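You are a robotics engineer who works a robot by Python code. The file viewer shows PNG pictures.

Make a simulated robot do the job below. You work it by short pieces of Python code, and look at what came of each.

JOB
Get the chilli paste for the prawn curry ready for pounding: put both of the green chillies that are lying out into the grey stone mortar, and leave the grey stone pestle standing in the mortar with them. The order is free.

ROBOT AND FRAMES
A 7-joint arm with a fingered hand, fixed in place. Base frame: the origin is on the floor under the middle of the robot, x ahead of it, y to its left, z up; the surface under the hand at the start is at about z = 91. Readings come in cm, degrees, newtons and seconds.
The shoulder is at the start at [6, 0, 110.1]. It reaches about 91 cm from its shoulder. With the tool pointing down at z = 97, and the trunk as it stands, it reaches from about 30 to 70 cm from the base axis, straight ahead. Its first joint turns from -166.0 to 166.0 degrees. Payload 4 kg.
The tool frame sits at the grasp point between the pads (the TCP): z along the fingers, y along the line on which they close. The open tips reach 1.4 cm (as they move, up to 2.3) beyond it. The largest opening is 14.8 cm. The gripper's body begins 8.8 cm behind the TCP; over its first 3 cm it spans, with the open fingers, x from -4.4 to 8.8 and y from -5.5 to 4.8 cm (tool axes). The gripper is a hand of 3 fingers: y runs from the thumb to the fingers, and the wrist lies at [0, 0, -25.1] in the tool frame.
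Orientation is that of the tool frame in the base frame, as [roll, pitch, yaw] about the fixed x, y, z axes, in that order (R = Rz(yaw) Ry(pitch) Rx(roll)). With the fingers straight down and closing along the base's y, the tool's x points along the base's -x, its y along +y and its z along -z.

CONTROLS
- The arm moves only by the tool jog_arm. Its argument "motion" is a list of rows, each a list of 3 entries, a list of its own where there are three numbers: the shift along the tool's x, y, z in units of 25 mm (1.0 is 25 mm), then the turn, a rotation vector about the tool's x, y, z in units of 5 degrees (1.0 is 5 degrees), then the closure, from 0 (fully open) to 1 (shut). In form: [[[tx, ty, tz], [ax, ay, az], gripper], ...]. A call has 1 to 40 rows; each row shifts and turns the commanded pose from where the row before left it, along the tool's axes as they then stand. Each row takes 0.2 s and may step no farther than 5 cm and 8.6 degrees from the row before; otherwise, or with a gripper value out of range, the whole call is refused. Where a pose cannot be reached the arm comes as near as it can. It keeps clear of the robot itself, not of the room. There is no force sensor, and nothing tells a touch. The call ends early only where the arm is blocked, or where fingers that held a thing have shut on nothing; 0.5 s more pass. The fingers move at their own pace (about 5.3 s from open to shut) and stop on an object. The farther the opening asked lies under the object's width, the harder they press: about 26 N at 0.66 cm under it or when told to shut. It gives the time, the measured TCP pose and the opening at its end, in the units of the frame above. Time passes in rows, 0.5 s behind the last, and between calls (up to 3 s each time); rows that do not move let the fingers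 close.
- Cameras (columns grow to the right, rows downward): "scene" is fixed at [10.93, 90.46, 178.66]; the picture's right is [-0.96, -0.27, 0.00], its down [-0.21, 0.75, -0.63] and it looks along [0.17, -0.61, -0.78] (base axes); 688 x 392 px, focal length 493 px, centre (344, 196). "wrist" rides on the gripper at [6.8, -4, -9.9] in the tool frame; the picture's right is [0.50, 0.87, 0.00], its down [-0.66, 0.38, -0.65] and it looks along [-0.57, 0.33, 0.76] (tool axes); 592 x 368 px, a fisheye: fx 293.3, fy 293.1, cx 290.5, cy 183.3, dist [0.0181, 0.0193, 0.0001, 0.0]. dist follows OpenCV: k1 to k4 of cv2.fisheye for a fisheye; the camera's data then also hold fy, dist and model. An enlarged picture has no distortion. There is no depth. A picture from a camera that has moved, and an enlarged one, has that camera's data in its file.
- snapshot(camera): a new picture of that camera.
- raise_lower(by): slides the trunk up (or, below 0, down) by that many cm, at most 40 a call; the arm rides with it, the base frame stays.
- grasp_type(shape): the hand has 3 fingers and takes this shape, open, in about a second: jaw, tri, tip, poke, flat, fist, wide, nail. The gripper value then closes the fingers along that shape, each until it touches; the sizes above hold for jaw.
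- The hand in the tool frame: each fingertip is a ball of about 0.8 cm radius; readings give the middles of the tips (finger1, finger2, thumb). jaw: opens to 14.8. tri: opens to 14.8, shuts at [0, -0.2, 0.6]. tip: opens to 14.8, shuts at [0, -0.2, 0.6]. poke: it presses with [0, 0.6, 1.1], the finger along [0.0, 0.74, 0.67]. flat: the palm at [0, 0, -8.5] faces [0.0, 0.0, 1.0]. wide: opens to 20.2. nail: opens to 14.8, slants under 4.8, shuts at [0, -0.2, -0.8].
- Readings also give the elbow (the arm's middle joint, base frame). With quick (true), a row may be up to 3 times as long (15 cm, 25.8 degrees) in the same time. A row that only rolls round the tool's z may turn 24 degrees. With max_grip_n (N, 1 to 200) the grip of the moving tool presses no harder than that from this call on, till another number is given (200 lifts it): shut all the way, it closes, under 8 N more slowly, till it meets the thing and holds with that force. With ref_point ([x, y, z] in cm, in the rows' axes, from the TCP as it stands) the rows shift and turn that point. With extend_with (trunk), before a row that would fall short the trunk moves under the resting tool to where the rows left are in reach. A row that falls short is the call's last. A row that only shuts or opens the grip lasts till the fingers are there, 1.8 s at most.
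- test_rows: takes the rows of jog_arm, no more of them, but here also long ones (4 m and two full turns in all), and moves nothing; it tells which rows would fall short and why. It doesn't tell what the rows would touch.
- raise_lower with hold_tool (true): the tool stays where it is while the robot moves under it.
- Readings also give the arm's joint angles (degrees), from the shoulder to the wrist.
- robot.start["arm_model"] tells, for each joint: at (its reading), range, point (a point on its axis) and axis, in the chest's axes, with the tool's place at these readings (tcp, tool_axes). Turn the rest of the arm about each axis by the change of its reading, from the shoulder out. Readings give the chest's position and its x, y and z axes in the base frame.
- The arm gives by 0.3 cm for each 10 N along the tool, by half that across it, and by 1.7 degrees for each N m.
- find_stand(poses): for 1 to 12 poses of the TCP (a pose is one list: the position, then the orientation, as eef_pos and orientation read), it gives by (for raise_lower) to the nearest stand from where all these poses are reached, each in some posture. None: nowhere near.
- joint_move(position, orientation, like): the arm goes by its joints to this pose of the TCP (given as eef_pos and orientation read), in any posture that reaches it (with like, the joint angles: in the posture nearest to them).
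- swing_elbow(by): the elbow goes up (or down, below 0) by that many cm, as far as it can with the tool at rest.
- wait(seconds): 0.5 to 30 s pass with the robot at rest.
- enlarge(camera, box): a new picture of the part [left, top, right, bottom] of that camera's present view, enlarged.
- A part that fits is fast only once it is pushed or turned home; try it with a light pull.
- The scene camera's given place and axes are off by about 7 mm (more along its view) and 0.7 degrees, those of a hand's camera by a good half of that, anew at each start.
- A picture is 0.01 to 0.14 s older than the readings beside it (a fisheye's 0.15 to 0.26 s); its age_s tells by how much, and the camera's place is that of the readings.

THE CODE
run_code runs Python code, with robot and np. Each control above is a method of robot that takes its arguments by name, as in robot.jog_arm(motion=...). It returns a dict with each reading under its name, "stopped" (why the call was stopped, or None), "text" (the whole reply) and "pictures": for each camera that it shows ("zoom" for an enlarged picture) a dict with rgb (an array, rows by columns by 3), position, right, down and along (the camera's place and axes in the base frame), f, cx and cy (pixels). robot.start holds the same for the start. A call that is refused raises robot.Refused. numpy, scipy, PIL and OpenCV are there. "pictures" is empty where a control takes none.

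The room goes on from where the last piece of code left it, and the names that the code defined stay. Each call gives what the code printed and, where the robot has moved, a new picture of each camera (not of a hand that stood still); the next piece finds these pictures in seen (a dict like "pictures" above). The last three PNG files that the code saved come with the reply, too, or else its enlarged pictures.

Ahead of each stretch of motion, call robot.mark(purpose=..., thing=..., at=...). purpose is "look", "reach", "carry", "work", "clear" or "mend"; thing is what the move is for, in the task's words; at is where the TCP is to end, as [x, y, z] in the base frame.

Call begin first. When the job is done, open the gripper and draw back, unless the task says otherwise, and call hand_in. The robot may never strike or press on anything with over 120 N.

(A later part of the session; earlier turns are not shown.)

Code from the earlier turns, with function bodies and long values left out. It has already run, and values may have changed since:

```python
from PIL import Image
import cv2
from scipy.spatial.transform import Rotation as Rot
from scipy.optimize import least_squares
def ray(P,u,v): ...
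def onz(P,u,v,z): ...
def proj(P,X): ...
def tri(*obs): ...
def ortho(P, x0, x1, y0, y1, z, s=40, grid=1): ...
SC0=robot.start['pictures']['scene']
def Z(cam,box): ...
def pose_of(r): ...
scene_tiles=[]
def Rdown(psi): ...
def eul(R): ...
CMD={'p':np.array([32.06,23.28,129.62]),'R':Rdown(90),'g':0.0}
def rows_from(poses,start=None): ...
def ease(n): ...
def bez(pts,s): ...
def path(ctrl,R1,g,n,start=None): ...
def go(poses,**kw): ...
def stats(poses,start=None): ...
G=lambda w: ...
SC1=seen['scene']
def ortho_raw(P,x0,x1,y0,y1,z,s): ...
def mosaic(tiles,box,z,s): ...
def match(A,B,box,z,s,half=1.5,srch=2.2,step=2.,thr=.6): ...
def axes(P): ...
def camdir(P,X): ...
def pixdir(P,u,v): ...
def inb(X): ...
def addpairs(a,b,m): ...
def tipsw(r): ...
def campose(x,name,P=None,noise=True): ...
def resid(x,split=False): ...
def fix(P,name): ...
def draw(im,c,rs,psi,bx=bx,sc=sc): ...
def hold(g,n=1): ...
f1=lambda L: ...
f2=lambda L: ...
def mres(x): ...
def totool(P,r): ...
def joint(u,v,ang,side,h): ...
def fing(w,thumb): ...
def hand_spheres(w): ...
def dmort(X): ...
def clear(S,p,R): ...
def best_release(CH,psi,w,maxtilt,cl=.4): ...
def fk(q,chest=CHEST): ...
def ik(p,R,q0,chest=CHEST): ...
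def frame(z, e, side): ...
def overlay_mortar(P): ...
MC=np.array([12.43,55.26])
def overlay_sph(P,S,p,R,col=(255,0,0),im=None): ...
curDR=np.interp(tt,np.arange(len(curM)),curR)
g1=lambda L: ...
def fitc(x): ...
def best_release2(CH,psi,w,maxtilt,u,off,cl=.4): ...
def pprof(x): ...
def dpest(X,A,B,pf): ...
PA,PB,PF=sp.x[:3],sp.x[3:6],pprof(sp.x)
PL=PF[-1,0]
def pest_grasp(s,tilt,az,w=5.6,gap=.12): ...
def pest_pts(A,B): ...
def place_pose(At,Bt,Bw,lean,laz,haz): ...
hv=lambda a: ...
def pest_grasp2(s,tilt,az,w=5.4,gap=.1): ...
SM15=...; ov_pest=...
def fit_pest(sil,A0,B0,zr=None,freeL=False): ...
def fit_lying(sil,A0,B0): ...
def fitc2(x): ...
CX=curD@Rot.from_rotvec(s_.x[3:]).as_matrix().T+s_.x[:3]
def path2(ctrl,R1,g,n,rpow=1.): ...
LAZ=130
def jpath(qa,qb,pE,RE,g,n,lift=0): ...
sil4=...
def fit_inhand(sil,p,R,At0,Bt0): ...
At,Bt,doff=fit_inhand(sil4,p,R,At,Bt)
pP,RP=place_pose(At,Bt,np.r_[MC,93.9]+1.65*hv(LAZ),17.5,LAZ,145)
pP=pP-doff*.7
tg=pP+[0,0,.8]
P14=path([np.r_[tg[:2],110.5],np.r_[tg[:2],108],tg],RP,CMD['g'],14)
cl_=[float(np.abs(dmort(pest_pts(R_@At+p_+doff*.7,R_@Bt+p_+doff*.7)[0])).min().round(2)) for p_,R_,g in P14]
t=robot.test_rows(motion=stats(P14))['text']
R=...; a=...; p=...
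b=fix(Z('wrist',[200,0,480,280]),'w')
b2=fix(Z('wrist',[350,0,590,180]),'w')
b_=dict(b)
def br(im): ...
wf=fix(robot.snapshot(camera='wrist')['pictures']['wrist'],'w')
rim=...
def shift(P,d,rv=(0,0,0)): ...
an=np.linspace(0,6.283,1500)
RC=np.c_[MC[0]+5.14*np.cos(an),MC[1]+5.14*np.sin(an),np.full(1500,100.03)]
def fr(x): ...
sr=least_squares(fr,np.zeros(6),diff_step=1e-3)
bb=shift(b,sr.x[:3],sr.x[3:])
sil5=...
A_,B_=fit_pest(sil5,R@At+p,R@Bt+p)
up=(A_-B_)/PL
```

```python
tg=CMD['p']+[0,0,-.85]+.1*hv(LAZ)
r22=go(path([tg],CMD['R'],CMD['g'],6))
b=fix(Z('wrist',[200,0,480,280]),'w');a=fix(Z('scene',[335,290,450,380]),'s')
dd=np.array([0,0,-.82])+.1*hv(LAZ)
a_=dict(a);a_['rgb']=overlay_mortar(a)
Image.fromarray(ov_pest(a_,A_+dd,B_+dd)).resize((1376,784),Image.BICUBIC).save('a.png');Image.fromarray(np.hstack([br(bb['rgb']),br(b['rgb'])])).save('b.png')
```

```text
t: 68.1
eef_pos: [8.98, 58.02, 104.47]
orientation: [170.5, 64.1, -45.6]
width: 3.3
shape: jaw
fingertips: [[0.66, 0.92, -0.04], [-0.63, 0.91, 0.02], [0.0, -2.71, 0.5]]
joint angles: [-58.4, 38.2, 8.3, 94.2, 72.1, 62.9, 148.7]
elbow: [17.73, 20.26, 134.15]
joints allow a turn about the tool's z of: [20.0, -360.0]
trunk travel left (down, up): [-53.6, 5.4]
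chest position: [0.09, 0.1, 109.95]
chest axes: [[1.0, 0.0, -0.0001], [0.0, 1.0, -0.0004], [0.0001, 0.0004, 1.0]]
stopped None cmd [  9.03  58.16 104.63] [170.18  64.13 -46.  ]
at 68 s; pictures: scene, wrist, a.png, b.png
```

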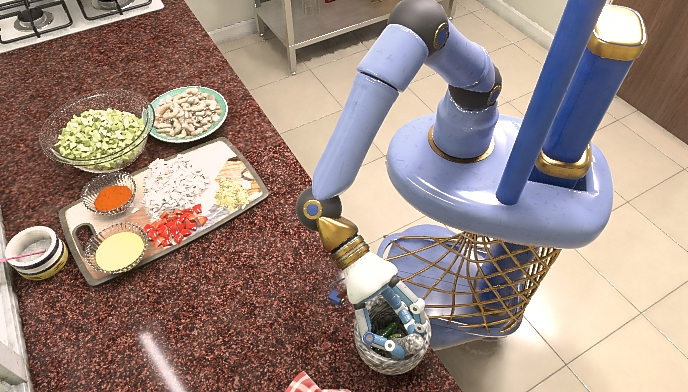

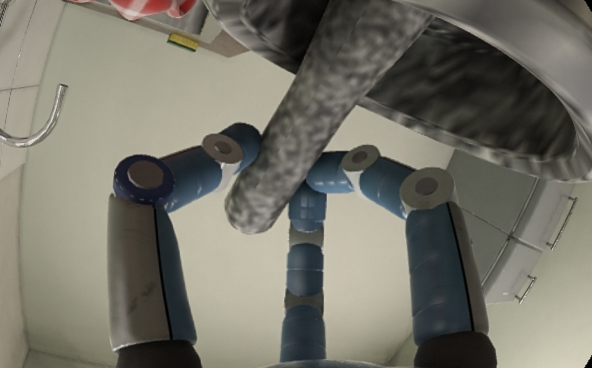

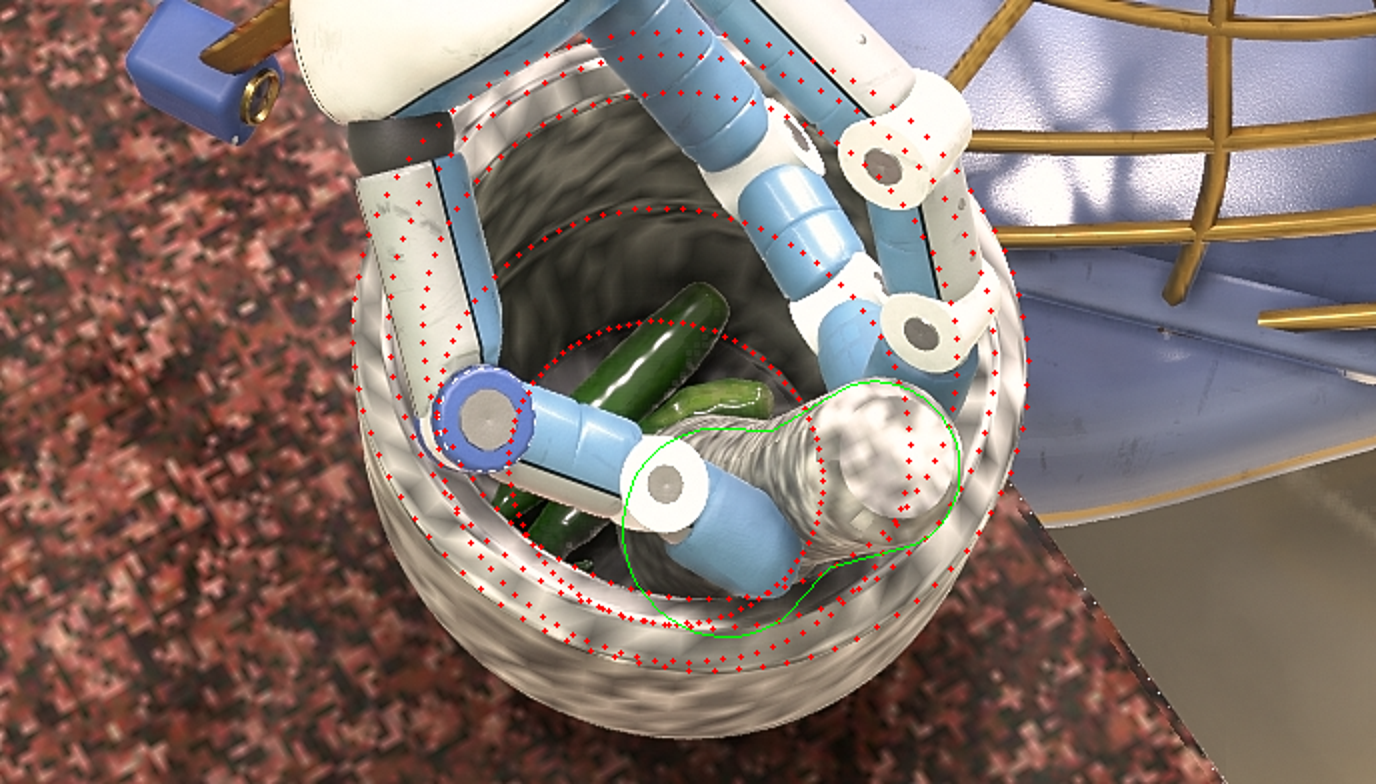

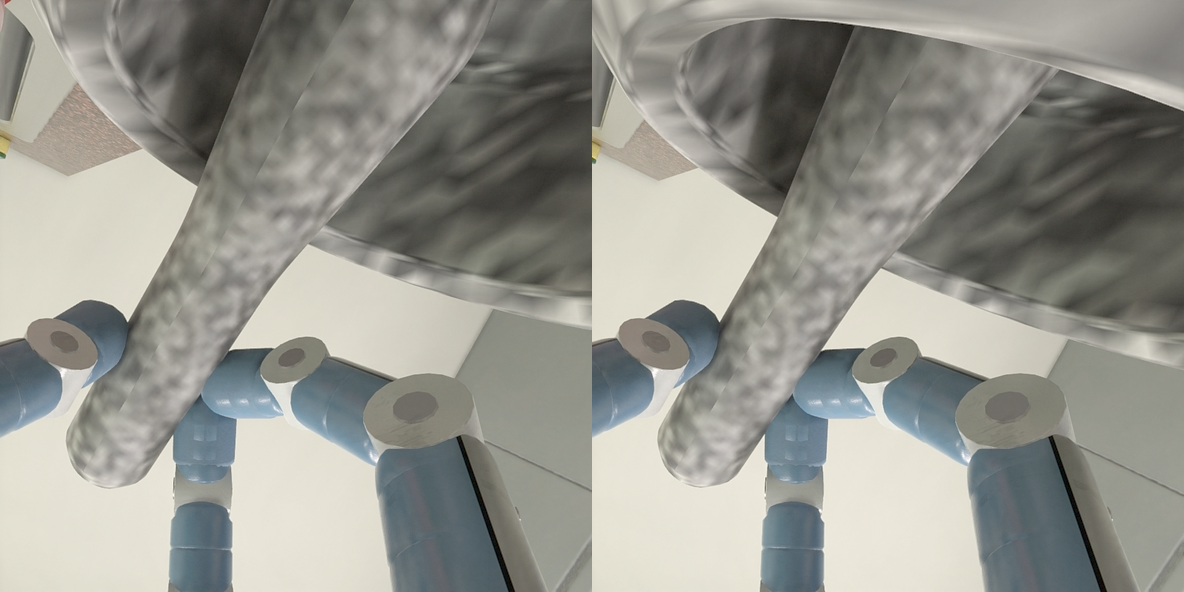

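```python
tg=CMD['p']+[0,0,-.15]
print([float(clear(hand_spheres(w),tg+[.2,.1,0],CMD['R']).min().round(2)) for w in (3.5,5,6,6.5)])
r23=go(path([tg],CMD['R'],CMD['g'],2))
robot.mark(purpose='clear',thing='grey stone pestle',at=[float(v) for v in tg])
r24=go(hold(G(6.0),2))
b=fix(Z('wrist',[200,0,480,280]),'w');a=fix(Z('scene',[335,290,450,380]),'s')
a_=dict(a);a_['rgb']=overlay_mortar(a)
Image.fromarray(ov_pest(a_,A_+dd,B_+dd)).resize((1376,784),Image.BICUBIC).save('a.png');Image.fromarray(br(b['rgb'])).save('b.png')
```

```text
[1.75, 1.31, 1.04, 0.92]
t: 69.1
eef_pos: [8.96, 58.1, 104.37]
orientation: [170.5, 64.0, -45.6]
width: 3.3
shape: jaw
fingertips: [[0.66, 0.92, -0.04], [-0.71, 0.84, 0.03], [0.0, -2.71, 0.5]]
joint angles: [-58.5, 38.3, 8.3, 94.2, 72.1, 62.7, 148.6]
elbow: [17.71, 20.48, 134.08]
joints allow a turn about the tool's z of: [20.0, -360.0]
trunk travel left (down, up): [-53.6, 5.4]
chest position: [0.1, 0.09, 109.95]
chest axes: [[1.0, -0.0001, -0.0001], [0.0001, 1.0, -0.0003], [0.0001, 0.0003, 1.0]]
stopped None cmd [  9.03  58.16 104.48] [170.18  64.13 -46.  ]
t: 70.8
eef_pos: [8.97, 58.14, 104.36]
orientation: [170.6, 64.1, -45.3]
width: 6.0
shape: jaw
fingertips: [[3.24, 1.9, 0.64], [-3.3, 1.86, 0.65], [-0.03, -3.72, 0.6]]
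joint angles: [-58.5, 38.4, 8.3, 94.0, 72.1, 62.8, 148.6]
elbow: [18.06, 20.64, 134.32]
joints allow a turn about the tool's z of: [20.0, -360.0]
trunk travel left (down, up): [-53.6, 5.4]
chest position: [0.08, 0.08, 109.95]
chest axes: [[1.0, 0.0, 0.0], [0.0, 1.0, -0.0002], [0.0, 0.0002, 1.0]]
stopped None cmd [  9.03  58.16 104.48] [170.18  64.13 -46.  ]
at 71 s; pictures: scene, wrist, a.png, b.png
```

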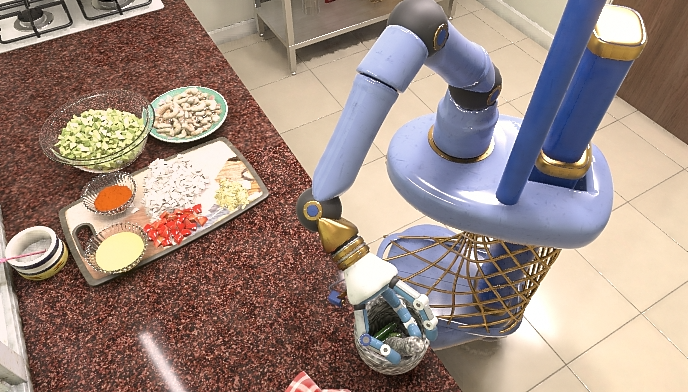

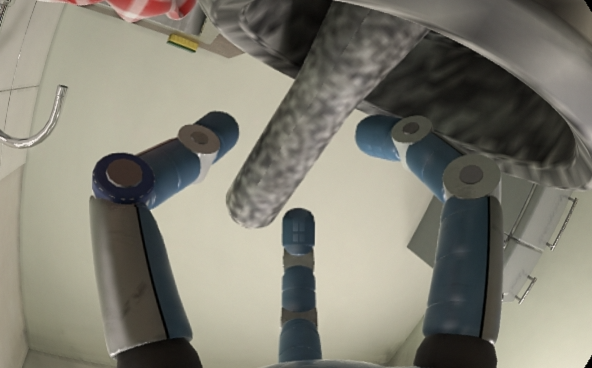

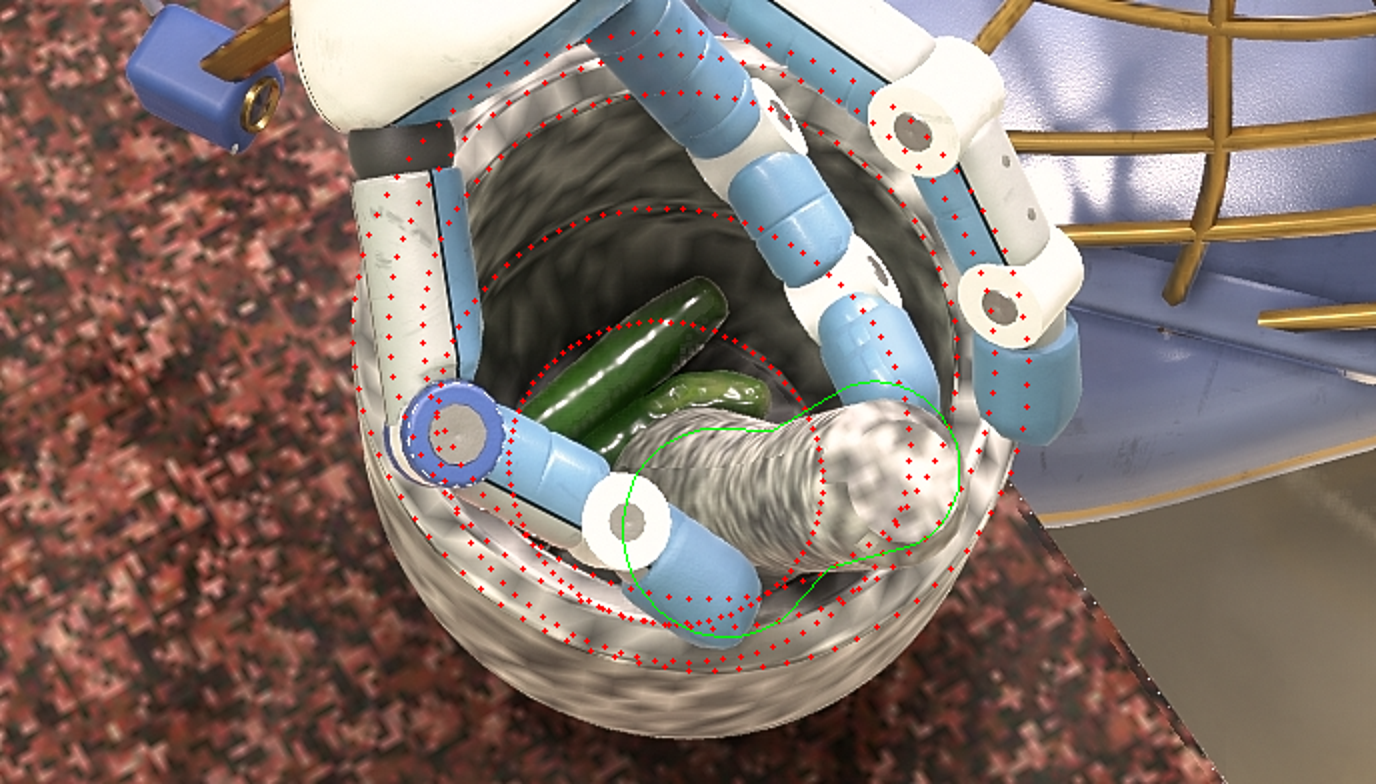

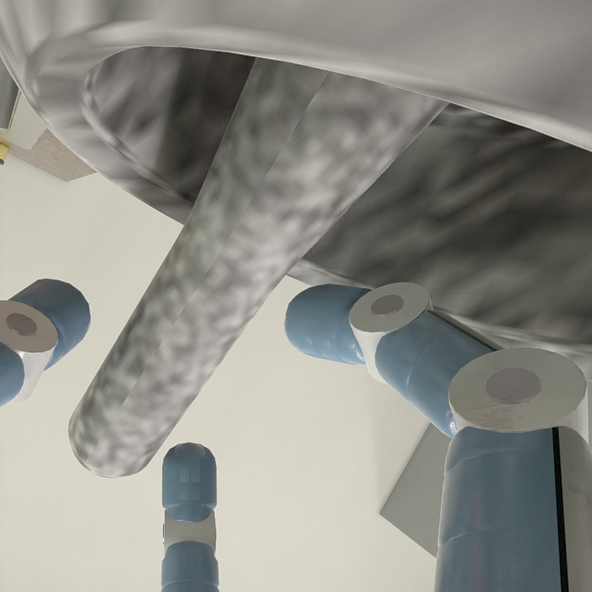

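```python
c=CMD['p'];zt=CMD['R'][:,2];end=c-zt*11+[0,0,8]
P15=path([c-zt*4+[0,0,1.2],end],CMD['R'],G(6),16)
P15=[(p_,R_,G(6) if i<5 else 0.) for i,(p_,R_,g) in enumerate(P15)]
ws=[min(14.8,6+max(0,i-4)*.6) for i in range(16)];o_=np.array([.25,.1,-.05])
cm=[float(clear(hand_spheres(w),p_+o_,R_).min().round(1)) for w,(p_,R_,g) in zip(ws,P15)]
cp=[float((dpest(hand_spheres(w)[:,:3]@R_.T+p_+o_,A_+dd,B_+dd,PF)-hand_spheres(w)[:,3]).min().round(1)) for w,(p_,R_,g) in zip(ws,P15)];print(cm,cp)
t=robot.test_rows(motion=stats(P15))['text'];print(t)
if 'every row is in reach' in t and min(cm)>.5 and min(cp)>.25:
    robot.mark(purpose='clear',thing='grey stone pestle',at=[float(v) for v in end])
    r25=go(P15)
    a=fix(Z('scene',[335,290,450,380]),'s');Image.fromarray(overlay_mortar(a)).resize((1376,784),Image.BICUBIC).save('a.png')
```

```text
[1.2, 1.7, 2.2, 2.6, 3.3, 3.9, 4.6, 5.5, 6.5, 7.5, 8.4, 9.2, 9.9, 10.4, 10.7, 10.7] [0.6, 0.6, 0.8, 1.4, 2.2, 3.3, 4.4, 5.7, 7.0, 8.4, 9.6, 10.6, 11.5, 12.1, 12.6, 12.8]
16 rows; max step 1.5105518645597995 max turn 0.0
every row is in reach
fingertips at the last pose, as now bent (base frame): [[16.5, 50.2, 114.2], [14.5, 52.2, 120.0], [19.0, 55.7, 116.6]]
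t: 74.5
eef_pos: [17.23, 52.44, 117.14]
orientation: [170.6, 64.0, -45.3]
width: 14.75
shape: jaw
fingertips: [[7.07, 4.09, 0.61], [-6.97, 4.07, 0.59], [0.01, -8.18, 0.59]]
joint angles: [-50.8, 27.2, 3.2, 87.9, 64.7, 80.1, 161.4]
elbow: [17.63, 14.64, 138.24]
joints allow a turn about the tool's z of: [10.0, -360.0]
trunk travel left (down, up): [-53.6, 5.4]
chest position: [0.09, 0.08, 110.05]
chest axes: [[1.0, 0.0, 0.0], [0.0, 1.0, -0.0002], [0.0, 0.0002, 1.0]]
stopped None cmd [ 17.16  52.44 117.21] [170.18  64.13 -46.  ]
at 74 s; pictures: scene, wrist, a.png
```

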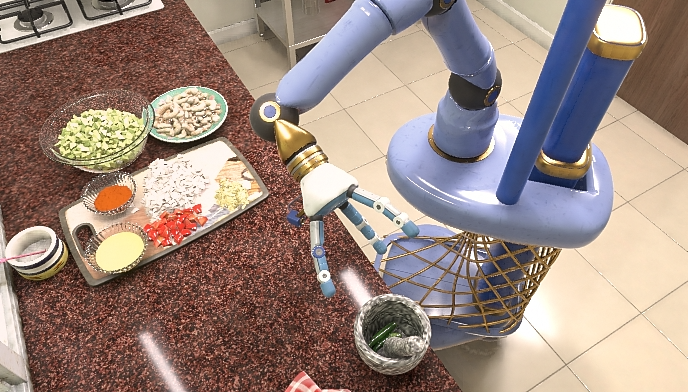

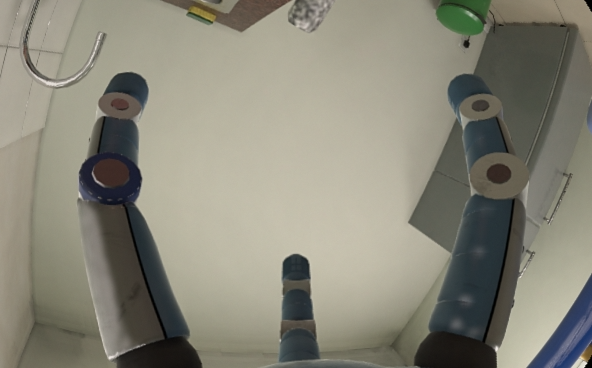

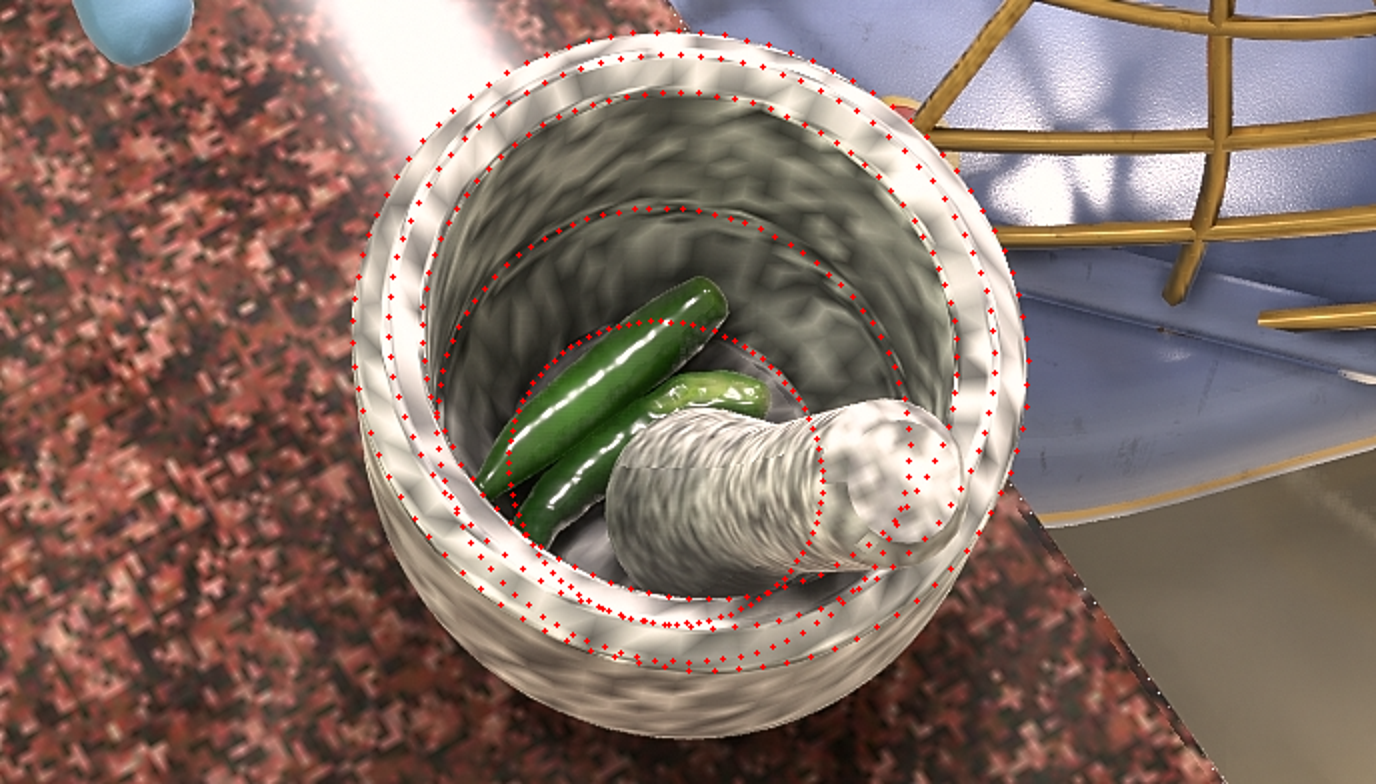

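```python
a2=fix(Z('scene',[335,290,450,380]),'s');w=fix(seen['wrist'],'w')
sil6=[(a2,np.array([(890,398),(963,490),(925,558),(840,568),(790,421),(700,407),(606,495),(630,580),(640,432)])/2),(w,[(288,17),(310,32),(333,4),(297,2)])]
Af,Bf=fit_pest(sil6,A_+dd,B_+dd);up=(Af-Bf)/PL;print('lean',np.degrees(np.arccos(up[2])),'lowest',pest_pts(Af,Bf)[0][:,2].min())
g=lambda P:cv2.cvtColor(P['rgb'][180:300,290:490],cv2.COLOR_RGB2GRAY).astype(np.float32)
print('drift px',cv2.phaseCorrelate(g(a),g(a2)))
now=Z('scene',[60,140,232,238]);now2=Z('scene',[150,80,322,178])
Image.fromarray(np.vstack([np.hstack([SC0['rgb'],seen['scene']['rgb']]),np.hstack([scene_tiles[10]['rgb'],now['rgb']]),np.hstack([scene_tiles[3]['rgb'],now2['rgb']])])).save('c.png')
```

```text
[  8.11  60.11 107.73  12.05  56.42  94.  ] [-0.15 -0.29  0.05  0.09 -0.01  0.03 -0.01  0.03 -0.    0.02  0.06  0.08
 -0.24 -0.  ]
lean 21.479196991981343 lowest 93.53584881650667
drift px ((-0.0004649013478257302, 0.007659906200814248), 0.9971993550658226)
at 74 s; pictures: c.png
```

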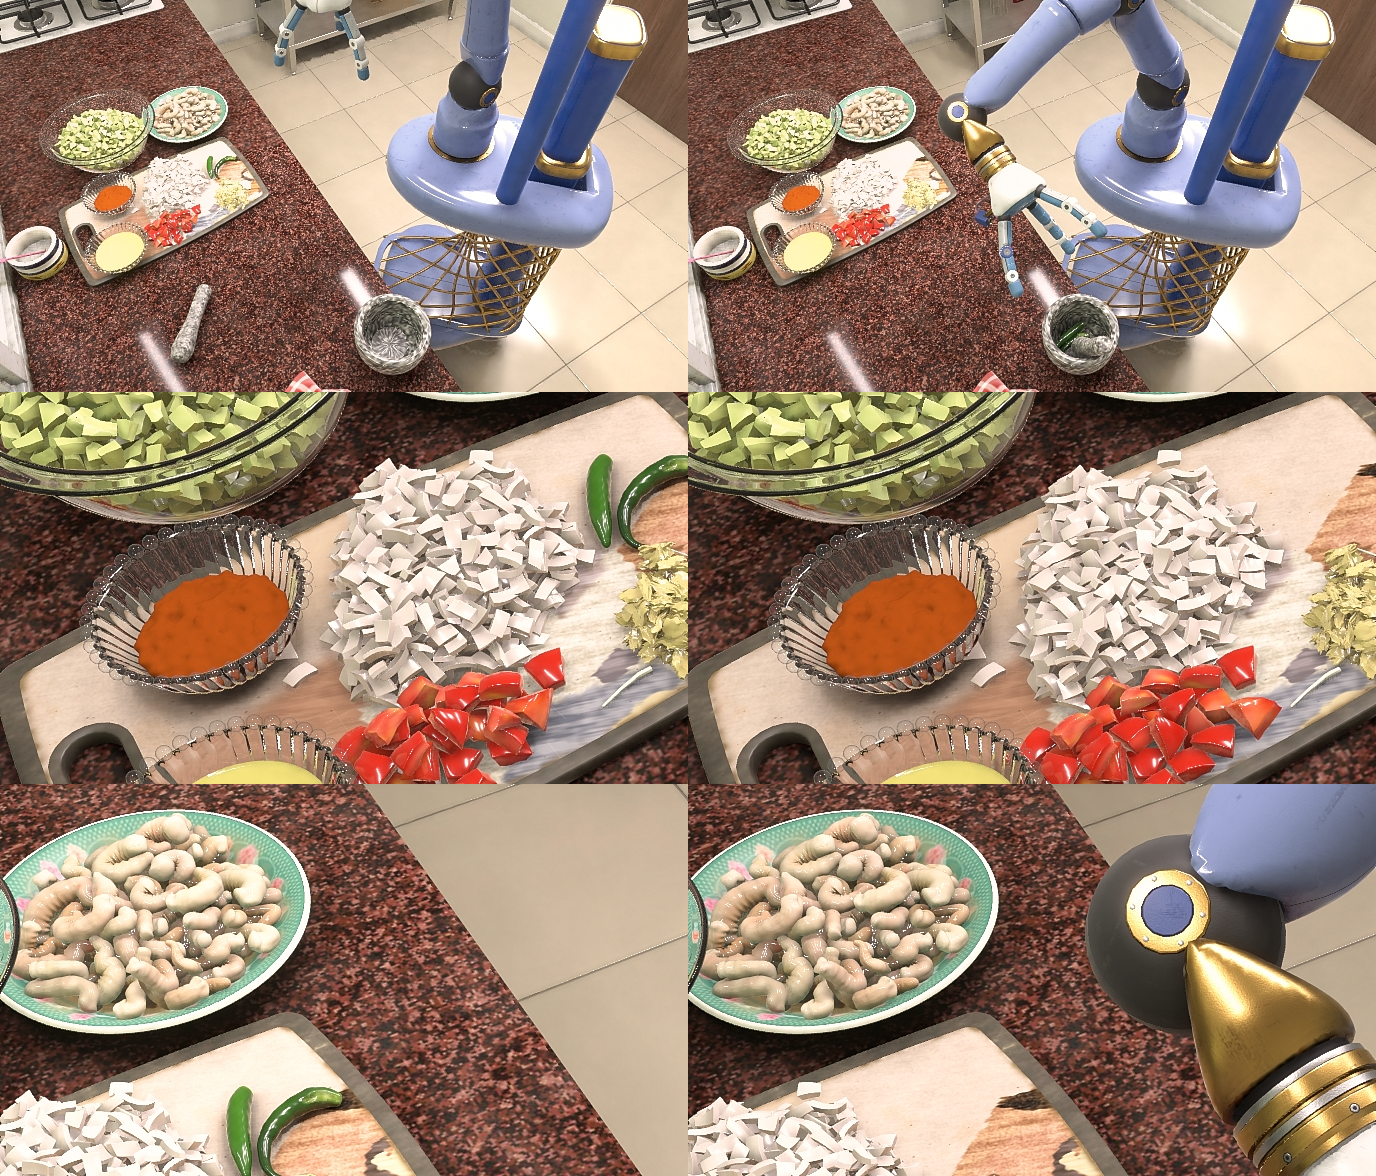

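```python
A0=scene_tiles[10]['rgb'].astype(float);A1=now['rgb'].astype(float);A1*=np.median(A0)/np.median(A1)
D=np.clip(cv2.GaussianBlur(np.abs(A0-A1),(0,0),1)*3,0,255).astype(np.uint8)
Image.fromarray(np.vstack([D,np.hstack([scene_tiles[10]['rgb'][220:,300:644],now['rgb'][220:,300:644]])])).resize((1376,1128),Image.BICUBIC).save('c.png')
```

```text
at 74 s; pictures: c.png
```

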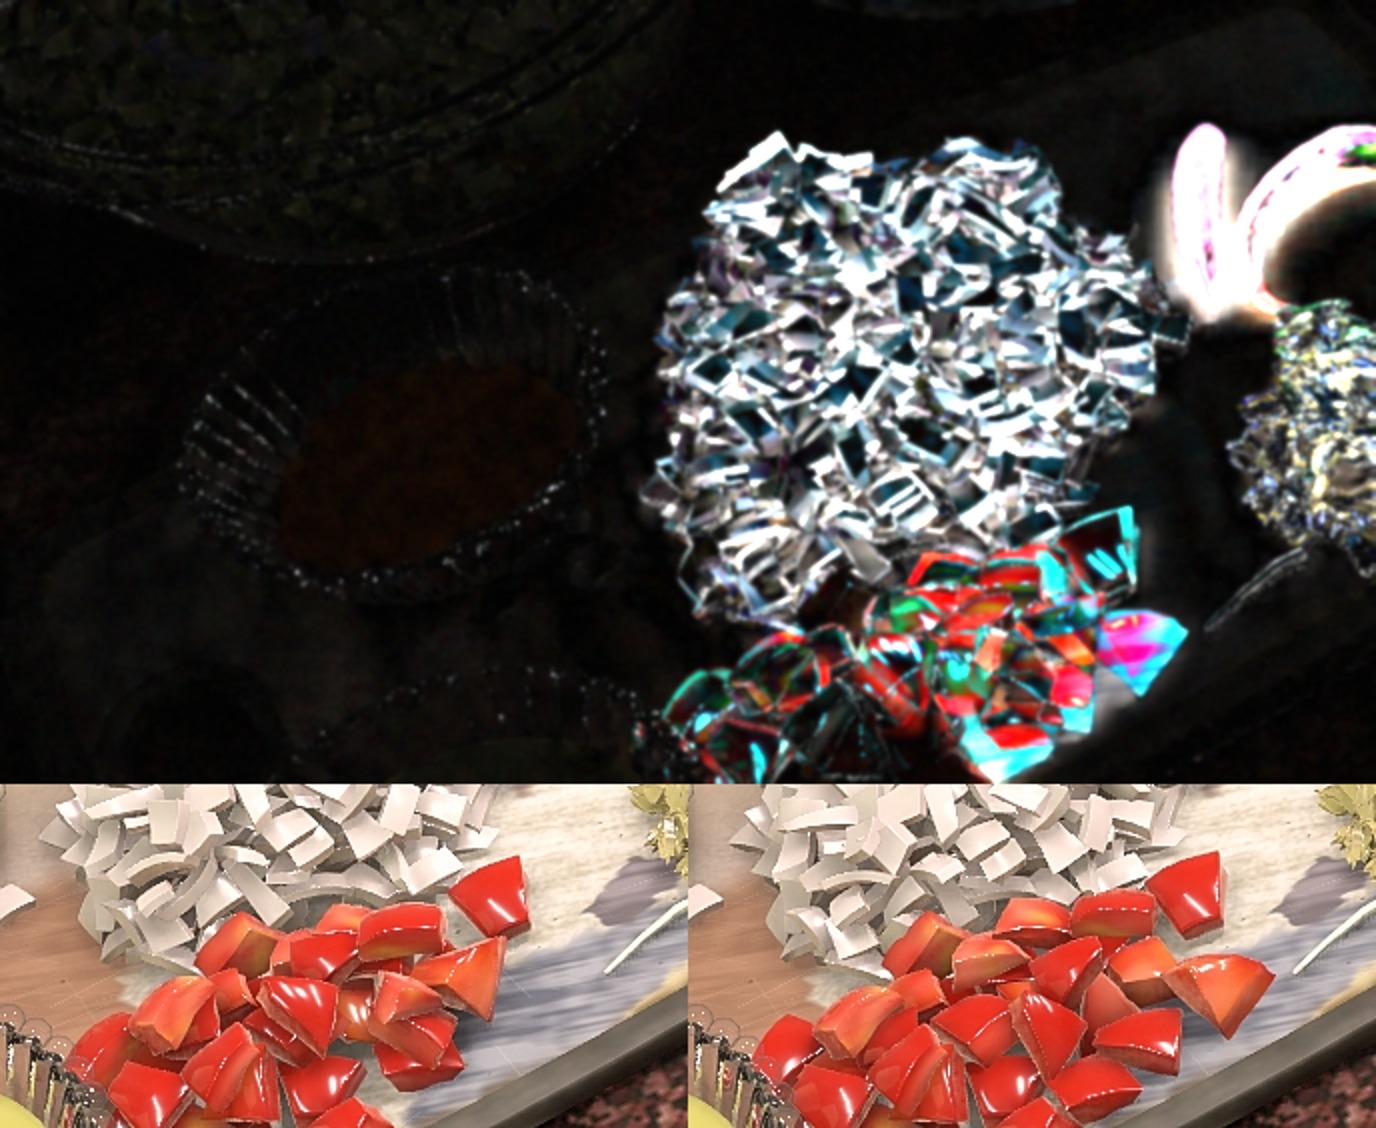

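```python
Image.fromarray(np.hstack([P['rgb'][145:255,130:260] for P in (SC0,SC1,seen['scene'])])).resize((1560,440),Image.BICUBIC).save('c.png')
```

```text
at 74 s; pictures: c.png
```

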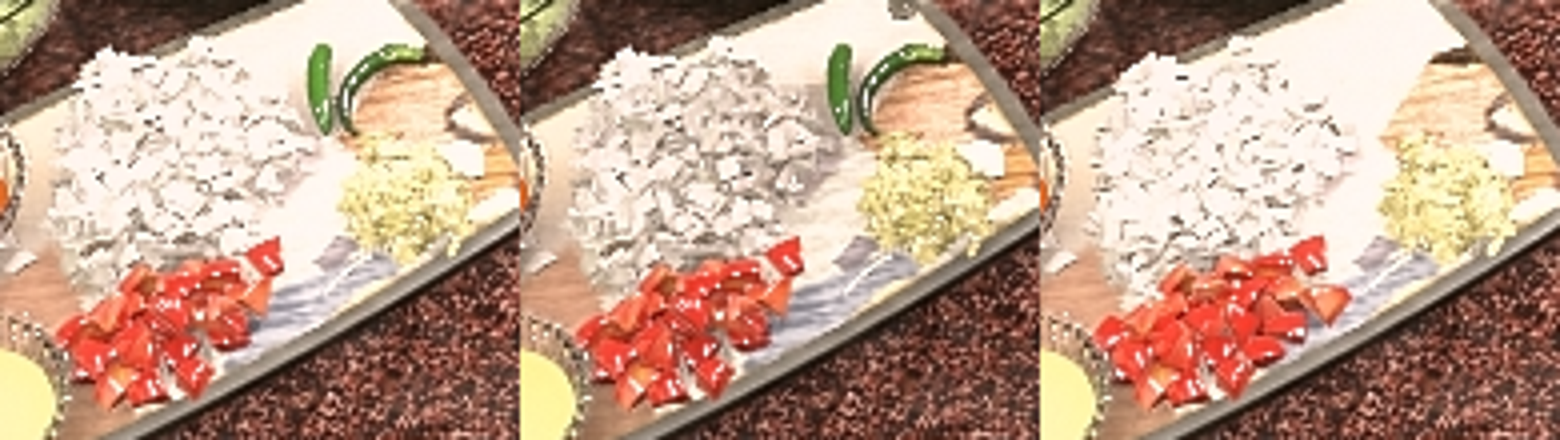

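Request:
hand_in()

```text
Handed in.
```

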